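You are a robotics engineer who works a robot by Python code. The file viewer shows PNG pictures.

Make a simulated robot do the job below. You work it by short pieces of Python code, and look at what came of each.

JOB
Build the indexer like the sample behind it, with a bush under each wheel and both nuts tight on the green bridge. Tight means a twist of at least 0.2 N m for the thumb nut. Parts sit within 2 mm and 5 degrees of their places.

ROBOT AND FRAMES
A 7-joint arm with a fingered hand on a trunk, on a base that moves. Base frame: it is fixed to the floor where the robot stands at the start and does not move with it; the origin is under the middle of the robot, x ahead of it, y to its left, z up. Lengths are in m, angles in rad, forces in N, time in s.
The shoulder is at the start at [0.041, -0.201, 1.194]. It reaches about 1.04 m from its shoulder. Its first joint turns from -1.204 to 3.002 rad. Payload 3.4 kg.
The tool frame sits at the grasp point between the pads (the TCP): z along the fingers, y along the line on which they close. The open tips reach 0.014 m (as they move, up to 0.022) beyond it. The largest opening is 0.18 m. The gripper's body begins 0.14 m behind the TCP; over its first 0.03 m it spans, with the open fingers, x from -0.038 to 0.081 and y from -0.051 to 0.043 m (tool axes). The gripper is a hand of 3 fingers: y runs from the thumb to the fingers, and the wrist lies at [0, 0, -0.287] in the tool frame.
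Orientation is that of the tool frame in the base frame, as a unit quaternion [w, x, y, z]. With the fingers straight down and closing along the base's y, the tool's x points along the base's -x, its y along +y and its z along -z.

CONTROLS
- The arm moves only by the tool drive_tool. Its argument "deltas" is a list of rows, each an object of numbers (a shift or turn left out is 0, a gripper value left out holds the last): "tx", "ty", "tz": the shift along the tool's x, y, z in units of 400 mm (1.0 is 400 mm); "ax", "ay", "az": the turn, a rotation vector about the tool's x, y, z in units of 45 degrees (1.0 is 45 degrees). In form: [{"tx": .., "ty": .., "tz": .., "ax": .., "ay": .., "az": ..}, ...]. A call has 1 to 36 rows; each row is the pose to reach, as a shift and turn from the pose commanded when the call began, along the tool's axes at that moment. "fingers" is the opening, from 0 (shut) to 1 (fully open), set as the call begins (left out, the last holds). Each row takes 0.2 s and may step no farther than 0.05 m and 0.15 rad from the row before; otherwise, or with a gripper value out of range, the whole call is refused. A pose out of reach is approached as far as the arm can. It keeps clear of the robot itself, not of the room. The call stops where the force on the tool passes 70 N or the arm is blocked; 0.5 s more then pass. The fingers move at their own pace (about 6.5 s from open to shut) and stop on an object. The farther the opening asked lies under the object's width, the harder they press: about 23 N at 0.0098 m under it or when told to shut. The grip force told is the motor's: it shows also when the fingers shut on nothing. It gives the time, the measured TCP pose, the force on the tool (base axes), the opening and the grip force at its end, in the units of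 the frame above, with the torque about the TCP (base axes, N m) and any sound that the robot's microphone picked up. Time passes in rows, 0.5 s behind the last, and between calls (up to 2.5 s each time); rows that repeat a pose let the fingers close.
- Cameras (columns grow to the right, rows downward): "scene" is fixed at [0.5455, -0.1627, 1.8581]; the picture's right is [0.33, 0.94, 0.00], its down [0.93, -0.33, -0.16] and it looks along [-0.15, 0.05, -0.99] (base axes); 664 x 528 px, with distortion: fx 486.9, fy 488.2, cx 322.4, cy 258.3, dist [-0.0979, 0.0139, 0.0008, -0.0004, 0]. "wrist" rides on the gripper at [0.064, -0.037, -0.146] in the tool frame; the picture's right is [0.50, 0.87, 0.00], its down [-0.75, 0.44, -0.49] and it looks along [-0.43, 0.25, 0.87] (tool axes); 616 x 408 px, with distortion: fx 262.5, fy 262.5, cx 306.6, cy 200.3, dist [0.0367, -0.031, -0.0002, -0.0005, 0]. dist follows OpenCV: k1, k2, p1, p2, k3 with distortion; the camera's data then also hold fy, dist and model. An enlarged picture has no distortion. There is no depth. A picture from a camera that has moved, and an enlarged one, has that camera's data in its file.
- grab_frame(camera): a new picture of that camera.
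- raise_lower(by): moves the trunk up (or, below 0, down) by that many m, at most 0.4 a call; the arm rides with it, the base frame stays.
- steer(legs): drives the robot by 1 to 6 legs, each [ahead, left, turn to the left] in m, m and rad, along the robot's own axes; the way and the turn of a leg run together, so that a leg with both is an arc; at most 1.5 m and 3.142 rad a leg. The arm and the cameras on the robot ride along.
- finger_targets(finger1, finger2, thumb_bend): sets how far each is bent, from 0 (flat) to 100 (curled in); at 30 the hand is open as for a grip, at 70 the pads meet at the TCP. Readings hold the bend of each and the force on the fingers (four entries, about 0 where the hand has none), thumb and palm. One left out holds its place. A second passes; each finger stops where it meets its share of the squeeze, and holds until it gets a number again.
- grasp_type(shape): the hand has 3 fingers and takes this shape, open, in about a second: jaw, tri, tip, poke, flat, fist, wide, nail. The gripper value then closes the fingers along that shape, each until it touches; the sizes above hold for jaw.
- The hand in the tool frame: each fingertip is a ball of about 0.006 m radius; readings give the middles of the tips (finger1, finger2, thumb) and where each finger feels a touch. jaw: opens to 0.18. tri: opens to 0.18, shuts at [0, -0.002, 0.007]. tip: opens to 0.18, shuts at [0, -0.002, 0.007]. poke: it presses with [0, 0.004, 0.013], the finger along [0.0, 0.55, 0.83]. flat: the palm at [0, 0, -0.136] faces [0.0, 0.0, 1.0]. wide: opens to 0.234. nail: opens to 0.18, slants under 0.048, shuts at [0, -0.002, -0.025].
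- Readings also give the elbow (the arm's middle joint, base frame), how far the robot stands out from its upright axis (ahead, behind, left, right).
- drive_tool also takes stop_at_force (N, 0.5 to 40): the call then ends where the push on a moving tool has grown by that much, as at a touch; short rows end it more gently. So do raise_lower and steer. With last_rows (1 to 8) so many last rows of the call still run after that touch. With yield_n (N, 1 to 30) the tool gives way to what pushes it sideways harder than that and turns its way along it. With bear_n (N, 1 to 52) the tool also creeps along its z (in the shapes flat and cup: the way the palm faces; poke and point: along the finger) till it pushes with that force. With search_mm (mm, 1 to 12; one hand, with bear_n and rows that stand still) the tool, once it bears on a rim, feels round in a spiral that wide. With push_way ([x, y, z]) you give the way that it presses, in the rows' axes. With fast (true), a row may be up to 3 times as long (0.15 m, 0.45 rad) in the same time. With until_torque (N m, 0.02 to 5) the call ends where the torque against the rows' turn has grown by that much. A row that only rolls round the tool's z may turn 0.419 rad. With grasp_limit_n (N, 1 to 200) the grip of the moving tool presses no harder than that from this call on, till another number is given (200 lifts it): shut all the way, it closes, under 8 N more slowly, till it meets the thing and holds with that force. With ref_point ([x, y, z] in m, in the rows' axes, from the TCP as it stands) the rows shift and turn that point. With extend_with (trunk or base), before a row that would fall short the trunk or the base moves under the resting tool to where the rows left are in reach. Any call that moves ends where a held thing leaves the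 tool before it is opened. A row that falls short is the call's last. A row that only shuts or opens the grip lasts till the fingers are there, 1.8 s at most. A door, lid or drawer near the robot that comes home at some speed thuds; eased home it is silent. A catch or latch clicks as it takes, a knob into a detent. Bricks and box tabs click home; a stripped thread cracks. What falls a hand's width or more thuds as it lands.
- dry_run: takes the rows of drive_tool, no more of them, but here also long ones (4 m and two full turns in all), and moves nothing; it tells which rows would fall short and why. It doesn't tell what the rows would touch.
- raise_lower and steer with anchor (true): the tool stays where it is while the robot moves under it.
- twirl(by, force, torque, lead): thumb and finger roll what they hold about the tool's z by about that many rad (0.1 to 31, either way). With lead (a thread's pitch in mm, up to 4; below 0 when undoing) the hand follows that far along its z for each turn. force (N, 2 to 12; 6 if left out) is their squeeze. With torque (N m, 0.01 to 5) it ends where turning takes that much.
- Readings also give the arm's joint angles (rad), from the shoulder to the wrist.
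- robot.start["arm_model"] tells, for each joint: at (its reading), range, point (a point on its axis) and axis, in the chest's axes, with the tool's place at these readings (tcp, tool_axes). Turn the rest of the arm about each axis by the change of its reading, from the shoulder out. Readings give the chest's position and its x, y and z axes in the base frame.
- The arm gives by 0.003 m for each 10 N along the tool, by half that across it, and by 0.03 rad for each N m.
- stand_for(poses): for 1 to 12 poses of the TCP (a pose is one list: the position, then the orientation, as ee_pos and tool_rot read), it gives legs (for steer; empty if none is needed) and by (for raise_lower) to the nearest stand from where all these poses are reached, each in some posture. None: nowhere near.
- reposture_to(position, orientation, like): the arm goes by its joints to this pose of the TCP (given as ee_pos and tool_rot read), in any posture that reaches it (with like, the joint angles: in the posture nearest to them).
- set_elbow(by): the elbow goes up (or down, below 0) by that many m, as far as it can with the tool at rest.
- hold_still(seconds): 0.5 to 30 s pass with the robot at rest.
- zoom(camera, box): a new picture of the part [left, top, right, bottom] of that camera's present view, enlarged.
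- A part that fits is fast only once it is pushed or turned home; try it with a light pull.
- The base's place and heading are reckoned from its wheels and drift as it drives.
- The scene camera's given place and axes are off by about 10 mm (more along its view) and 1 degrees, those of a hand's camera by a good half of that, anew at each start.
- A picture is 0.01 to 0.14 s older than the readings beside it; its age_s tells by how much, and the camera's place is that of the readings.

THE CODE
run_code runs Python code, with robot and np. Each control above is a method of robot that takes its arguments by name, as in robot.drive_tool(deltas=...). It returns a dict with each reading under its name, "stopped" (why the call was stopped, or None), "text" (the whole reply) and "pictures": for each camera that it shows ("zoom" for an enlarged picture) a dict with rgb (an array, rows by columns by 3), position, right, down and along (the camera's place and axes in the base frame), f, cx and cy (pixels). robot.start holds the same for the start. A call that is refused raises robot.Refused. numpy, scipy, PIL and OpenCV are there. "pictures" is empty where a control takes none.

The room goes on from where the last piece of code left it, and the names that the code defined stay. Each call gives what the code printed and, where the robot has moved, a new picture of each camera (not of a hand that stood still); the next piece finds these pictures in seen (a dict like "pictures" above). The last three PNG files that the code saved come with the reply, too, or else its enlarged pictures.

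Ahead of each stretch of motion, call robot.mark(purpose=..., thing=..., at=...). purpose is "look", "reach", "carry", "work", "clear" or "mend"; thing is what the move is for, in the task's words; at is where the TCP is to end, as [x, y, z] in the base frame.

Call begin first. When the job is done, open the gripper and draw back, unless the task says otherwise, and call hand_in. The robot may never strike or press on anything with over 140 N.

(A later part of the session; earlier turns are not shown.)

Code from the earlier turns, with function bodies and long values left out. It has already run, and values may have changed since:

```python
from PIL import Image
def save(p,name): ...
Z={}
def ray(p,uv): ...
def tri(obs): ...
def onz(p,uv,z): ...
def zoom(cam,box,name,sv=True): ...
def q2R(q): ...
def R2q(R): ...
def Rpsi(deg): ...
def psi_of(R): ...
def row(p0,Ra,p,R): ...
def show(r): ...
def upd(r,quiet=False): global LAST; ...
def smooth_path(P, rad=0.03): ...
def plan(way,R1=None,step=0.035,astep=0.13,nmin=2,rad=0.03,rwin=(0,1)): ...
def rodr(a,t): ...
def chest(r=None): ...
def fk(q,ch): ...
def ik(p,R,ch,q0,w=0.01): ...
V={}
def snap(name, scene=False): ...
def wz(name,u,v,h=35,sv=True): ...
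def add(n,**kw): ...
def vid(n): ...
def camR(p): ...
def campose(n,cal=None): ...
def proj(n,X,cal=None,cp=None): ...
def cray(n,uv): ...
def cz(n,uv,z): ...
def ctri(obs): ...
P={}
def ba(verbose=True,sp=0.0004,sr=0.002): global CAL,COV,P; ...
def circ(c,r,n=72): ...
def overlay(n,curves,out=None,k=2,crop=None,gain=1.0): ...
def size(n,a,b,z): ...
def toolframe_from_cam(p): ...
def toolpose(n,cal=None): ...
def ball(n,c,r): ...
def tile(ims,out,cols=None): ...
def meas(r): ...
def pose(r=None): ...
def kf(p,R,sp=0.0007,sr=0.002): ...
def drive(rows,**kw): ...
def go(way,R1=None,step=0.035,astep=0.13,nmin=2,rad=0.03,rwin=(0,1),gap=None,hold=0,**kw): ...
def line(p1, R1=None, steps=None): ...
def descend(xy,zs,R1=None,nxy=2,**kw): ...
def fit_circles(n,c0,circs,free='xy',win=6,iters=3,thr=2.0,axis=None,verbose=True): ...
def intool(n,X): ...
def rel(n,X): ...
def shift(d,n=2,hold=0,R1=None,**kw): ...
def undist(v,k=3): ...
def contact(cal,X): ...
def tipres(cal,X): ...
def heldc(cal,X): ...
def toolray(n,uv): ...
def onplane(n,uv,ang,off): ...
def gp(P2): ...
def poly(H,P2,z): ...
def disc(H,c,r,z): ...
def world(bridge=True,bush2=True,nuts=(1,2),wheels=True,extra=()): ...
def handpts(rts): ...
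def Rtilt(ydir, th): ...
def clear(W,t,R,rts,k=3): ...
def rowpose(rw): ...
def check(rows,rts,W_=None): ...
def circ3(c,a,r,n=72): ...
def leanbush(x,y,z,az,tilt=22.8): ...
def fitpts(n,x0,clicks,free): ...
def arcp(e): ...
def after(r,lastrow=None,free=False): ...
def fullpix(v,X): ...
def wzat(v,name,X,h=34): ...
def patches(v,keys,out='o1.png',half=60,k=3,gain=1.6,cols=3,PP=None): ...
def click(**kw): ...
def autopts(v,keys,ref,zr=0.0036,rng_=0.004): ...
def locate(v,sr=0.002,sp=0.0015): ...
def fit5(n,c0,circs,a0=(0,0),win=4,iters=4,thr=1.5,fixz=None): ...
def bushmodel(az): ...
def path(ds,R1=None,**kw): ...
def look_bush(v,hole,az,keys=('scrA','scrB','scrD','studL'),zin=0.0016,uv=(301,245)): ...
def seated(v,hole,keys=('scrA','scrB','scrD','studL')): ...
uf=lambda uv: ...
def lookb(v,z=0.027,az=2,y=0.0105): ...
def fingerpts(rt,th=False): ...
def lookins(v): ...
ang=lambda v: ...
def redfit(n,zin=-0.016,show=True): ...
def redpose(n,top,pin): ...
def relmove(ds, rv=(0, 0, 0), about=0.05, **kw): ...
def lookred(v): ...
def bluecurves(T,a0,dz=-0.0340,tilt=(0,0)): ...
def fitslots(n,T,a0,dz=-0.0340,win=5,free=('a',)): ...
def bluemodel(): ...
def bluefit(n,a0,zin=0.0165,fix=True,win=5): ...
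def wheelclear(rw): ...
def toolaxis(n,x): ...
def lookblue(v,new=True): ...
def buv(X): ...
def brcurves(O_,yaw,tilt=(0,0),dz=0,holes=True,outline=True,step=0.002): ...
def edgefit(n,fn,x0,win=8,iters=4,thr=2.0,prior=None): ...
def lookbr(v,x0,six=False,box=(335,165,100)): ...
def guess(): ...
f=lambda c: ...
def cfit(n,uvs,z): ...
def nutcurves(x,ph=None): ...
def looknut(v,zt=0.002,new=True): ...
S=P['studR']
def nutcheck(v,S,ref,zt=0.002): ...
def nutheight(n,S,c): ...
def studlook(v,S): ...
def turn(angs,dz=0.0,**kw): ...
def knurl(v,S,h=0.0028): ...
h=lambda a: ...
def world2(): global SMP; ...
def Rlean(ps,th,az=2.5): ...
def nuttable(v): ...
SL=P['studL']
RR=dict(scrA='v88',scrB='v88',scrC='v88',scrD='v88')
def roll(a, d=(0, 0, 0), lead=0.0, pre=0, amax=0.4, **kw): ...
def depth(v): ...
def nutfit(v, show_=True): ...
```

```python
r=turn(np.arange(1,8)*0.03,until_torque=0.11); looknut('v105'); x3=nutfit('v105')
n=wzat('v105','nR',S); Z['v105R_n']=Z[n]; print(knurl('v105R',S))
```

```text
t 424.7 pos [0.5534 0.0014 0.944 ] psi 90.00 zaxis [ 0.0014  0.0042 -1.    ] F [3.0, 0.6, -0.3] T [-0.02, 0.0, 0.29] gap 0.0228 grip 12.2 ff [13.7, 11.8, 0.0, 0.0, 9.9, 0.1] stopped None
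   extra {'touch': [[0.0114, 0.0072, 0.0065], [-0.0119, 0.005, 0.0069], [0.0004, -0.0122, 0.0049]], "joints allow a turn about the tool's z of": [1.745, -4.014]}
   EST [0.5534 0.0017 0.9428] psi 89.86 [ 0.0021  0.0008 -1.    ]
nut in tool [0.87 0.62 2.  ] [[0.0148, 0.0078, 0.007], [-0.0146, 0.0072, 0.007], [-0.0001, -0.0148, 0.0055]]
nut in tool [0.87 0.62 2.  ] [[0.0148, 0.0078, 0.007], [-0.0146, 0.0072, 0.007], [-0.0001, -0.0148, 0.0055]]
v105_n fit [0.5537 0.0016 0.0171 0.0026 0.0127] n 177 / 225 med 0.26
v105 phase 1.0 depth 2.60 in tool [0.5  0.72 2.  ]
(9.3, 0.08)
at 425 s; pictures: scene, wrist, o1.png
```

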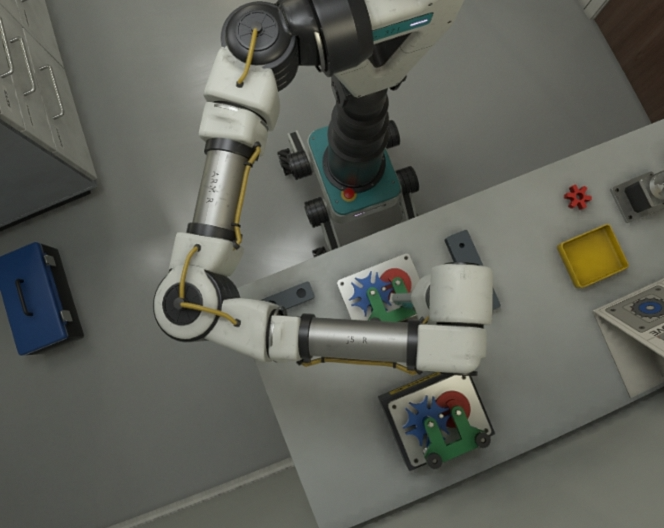

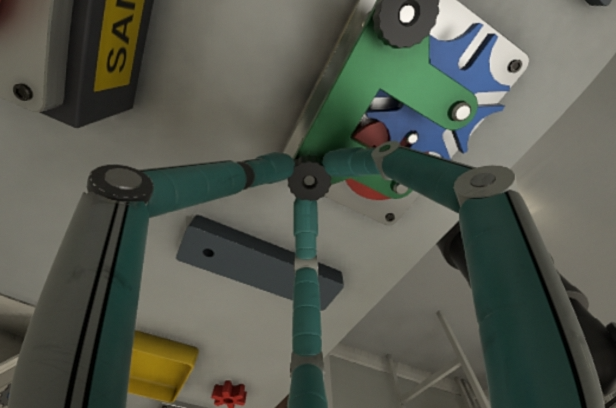

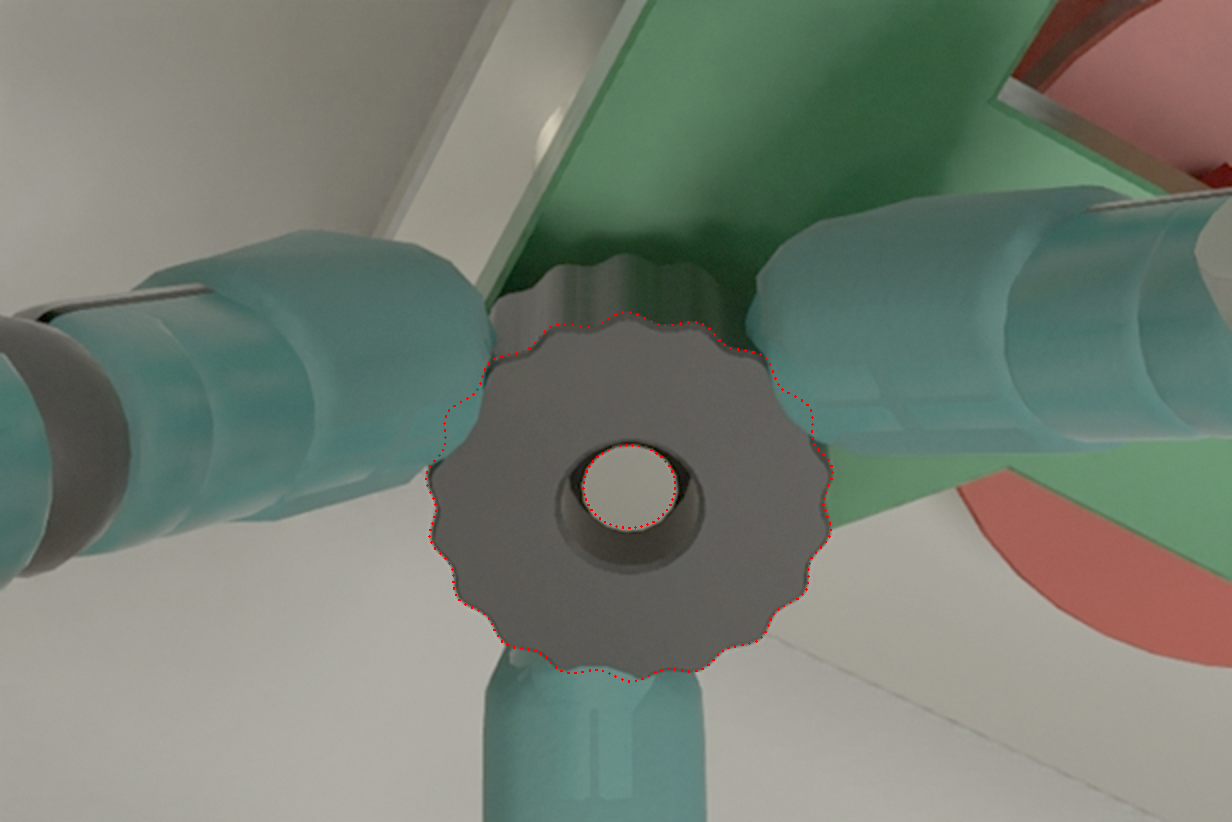

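```python
robot.mark(purpose='clear',thing='second thumb nut',at=[0.553,-0.02,0.985])
p0,Ra=pose(); r=drive([row(p0,Ra,p0,Ra)]*4+plan([p0+[0,0,0.032],[0.553,-0.02,0.985]],step=0.018,rad=0.015),fingers=0.09/0.18)
snap('v106',True); undist('v106'); wzat('v106','L',SL); wzat('v106','R',S); wz('v106_all',340,130,105,True)
autopts('v106',list(RR),RR,zr=0.0026); locate('v106')
for k,X in (('L',SL),('R',S)):
    Z['v106_n']=Z['v106_'+k]; print(k,knurl('v106',X))
tile_=Image.new('RGB',(1232,411))
for i,(k,X) in enumerate((('L',SL),('R',S))): tile_.paste(overlay('v106_'+k,[circ(X+[0,0,.0028],.0047),circ(X,.003)],k=1,gain=1.8),(616*i,0))
tile_.save('o1.png')
```

```text
t 428.5 pos [ 0.5529 -0.0207  0.9857] psi 89.60 zaxis [ 0.0028  0.0028 -1.    ] F [0.5, 0.4, -1.0] T [0.0, -0.01, 0.01] gap 0.0896 grip 0.1 ff [0.0, 0.1, 0.0, 0.0, 0.0, 0.1] stopped None
   extra {"joints allow a turn about the tool's z of": [1.745, -4.014]}
   EST [ 0.553  -0.0202  0.985 ] psi 89.78 [ 0.0021  0.0012 -1.    ]
scrA score 0.89 [ 0.16 -0.64]
scrB score 0.85 [ 0.32 -0.4 ]
scrC score 0.80 [ 0.56 -0.56]
scrD score 0.21 [-3.04  2.96]
v106 corr [ 0.0012 -0.0002 -0.0004 -0.0006  0.0004 -0.0005] res [-0.4 -0.3  0.   0.4  0.4 -0. ]
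L (1.9, 0.44)
R (-7.2, 0.19)
at 428 s; pictures: scene, wrist, v106_all.png, o1.png
```

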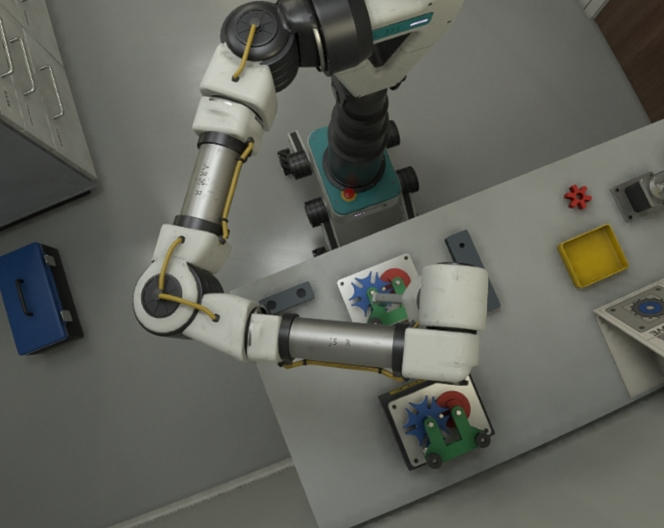

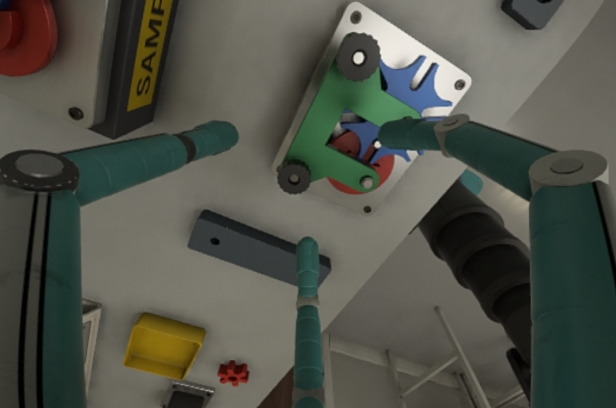

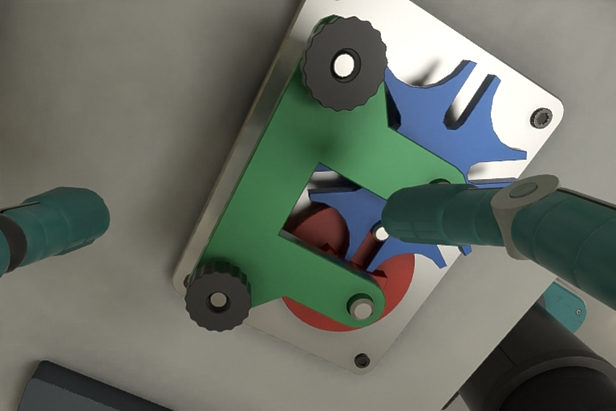

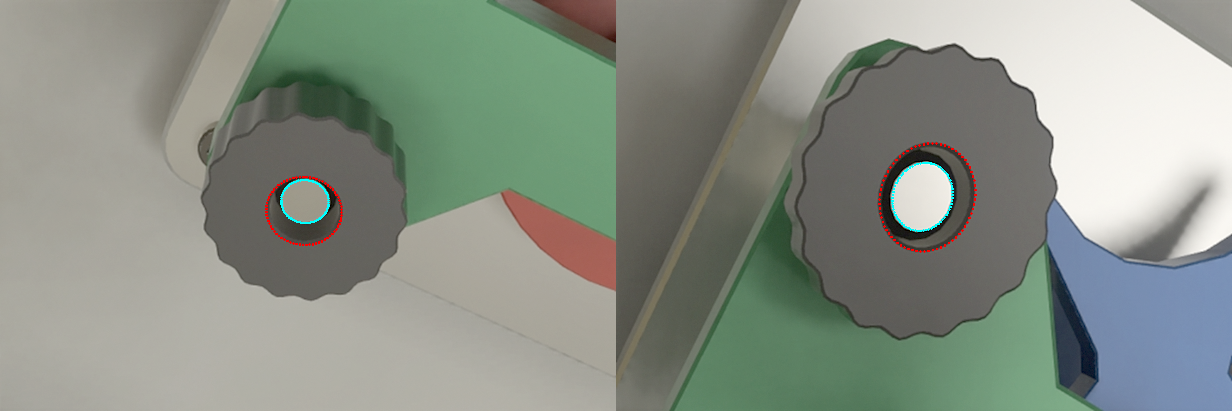

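```python
robot.mark(purpose='clear',thing='the finished indexer',at=[0.50,-0.23,1.06])
r=go([[0.545,-0.06,1.03],[0.50,-0.23,1.06]],Rpsi(75),step=0.035,rad=0.05,gap=0.18)
zoom('scene',[330,245,445,345],'S107_as'); zoom('scene',[380,370,505,475],'S107_smp')
snap('v107',True); undist('v107'); u,w=fullpix('v107',np.array([0.51,-0.045,0.9]))[0]; wz('v107_all',u,w,50,True)
# wheel angles, mine against the sample's
for n,Bc,Rc,zp in (('S107_as',P['bR'],P['bL'],0.9017),('S107_smp',P['smpBlue'],P['smpRed'],0.9612)):
    g=np.r_[(Bc[:2]+Rc[:2])/2,zp]; c=fit_circles(n,g,[(0,0.0028,0,360)],win=5,verbose=False); a=lambda v:np.degrees(np.arctan2(v[1],v[0]))
    print(n,'pin off the centre line by',((c-g)*1000).round(2),'angle',(a(c-Rc)-a(Bc-Rc)).round(1))
```

```text
10 rows
t 430.9 pos [ 0.499  -0.2299  1.0605] psi 74.63 zaxis [ 0.0004  0.0028 -1.    ] F [-0.1, 0.1, -0.8] T [0.01, 0.01, 0.03] gap 0.1801 grip 0.1 ff [0.0, 0.0, 0.0, 0.0, 0.0, 0.1] stopped None
   extra {"joints allow a turn about the tool's z of": [1.92, -4.014]}
   EST [ 0.4989 -0.2297  1.0599] psi 74.92 [ 0.0002  0.0005 -1.    ]
S107_as pin off the centre line by [-0.22  0.15  0.  ] angle -0.5
S107_smp pin off the centre line by [0.47 0.22 0.  ] angle 1.1
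at 431 s; pictures: scene, wrist, S107_as.png, S107_smp.png, v107_all.png
```

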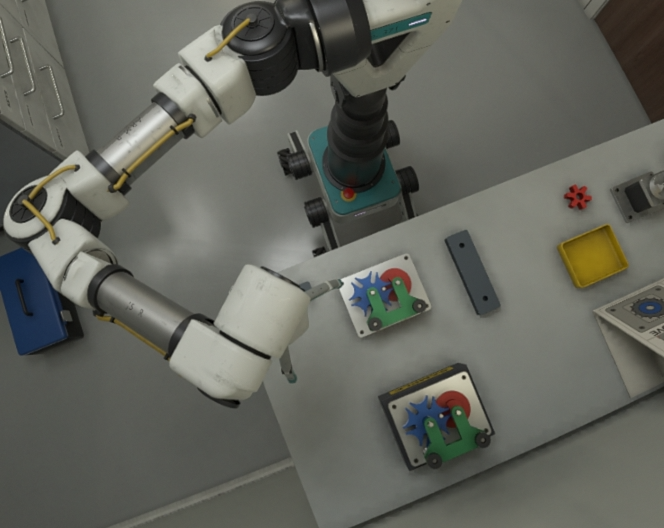

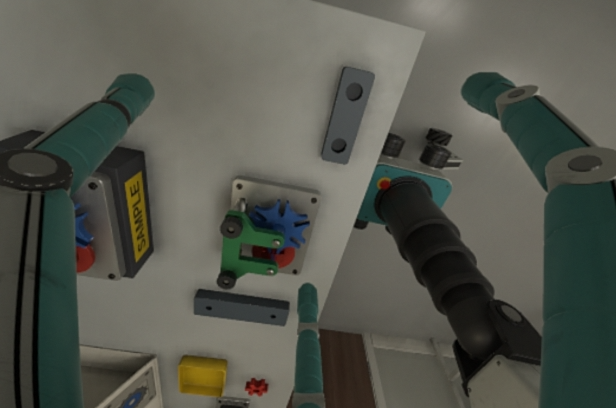

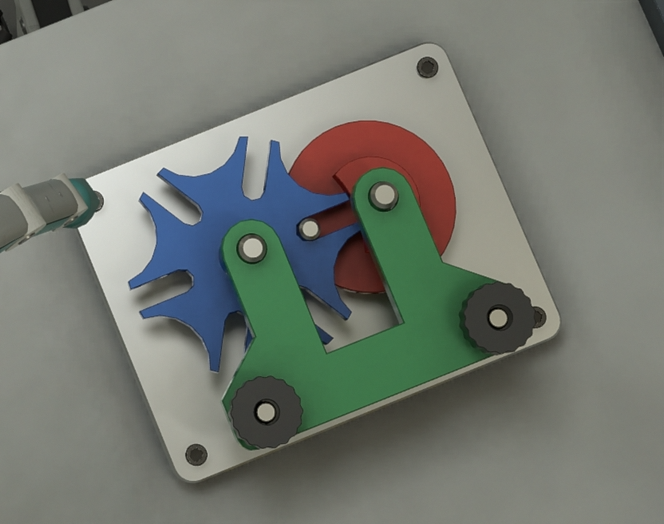

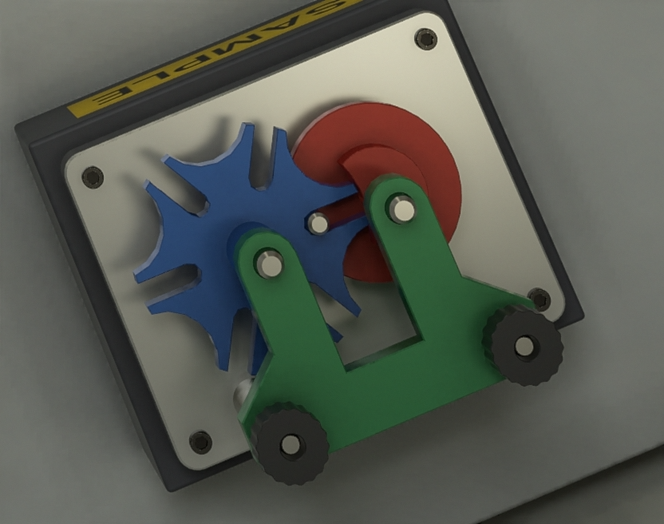

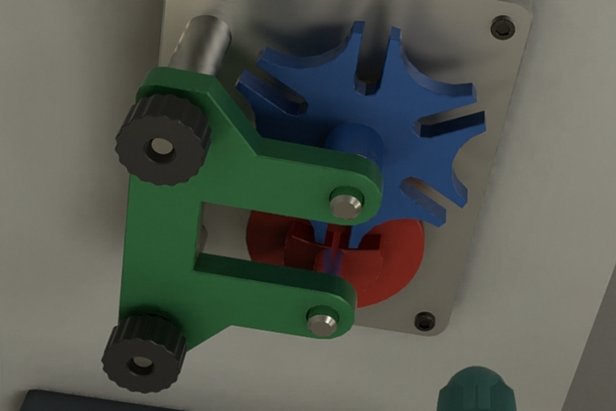

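```python
a=np.asarray(robot.start['pictures']['scene']['rgb']); b=np.asarray(V['v107']['scene']['rgb'])
Image.fromarray(np.hstack([a[120:,220:],b[120:,220:]]).astype(np.uint8)).resize((1332,612),Image.BICUBIC).save('o1.png')
```

```text
at 431 s; pictures: o1.png
```

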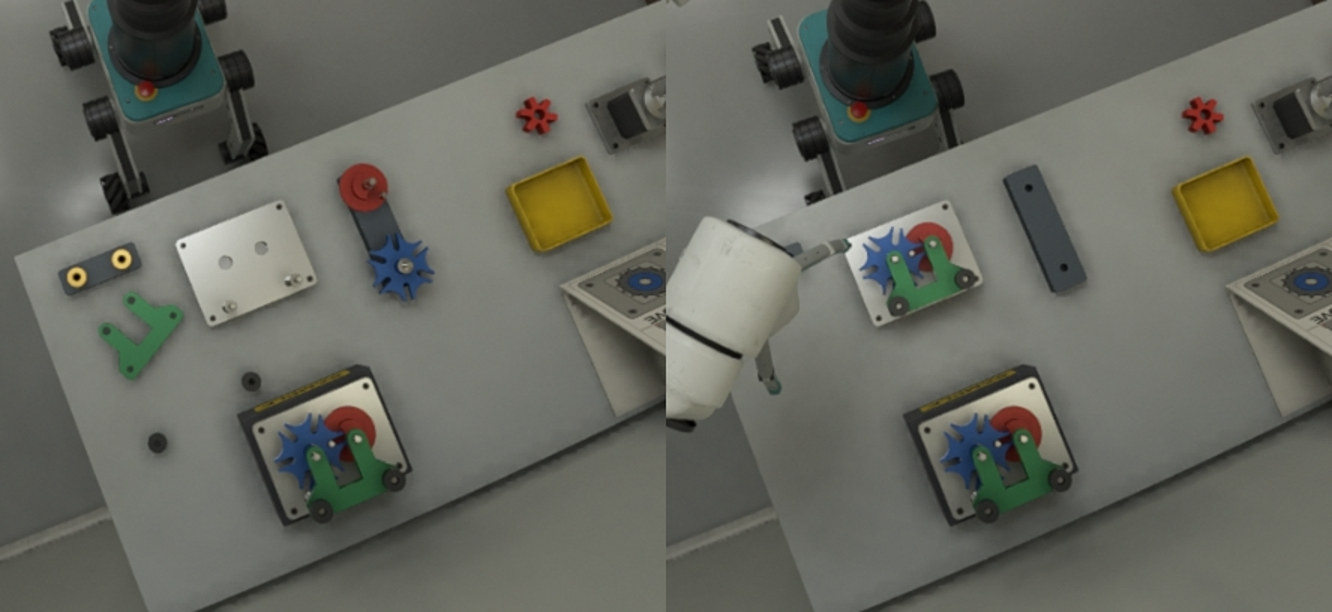

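Request:
hand_in()

```text
Handed in.
```

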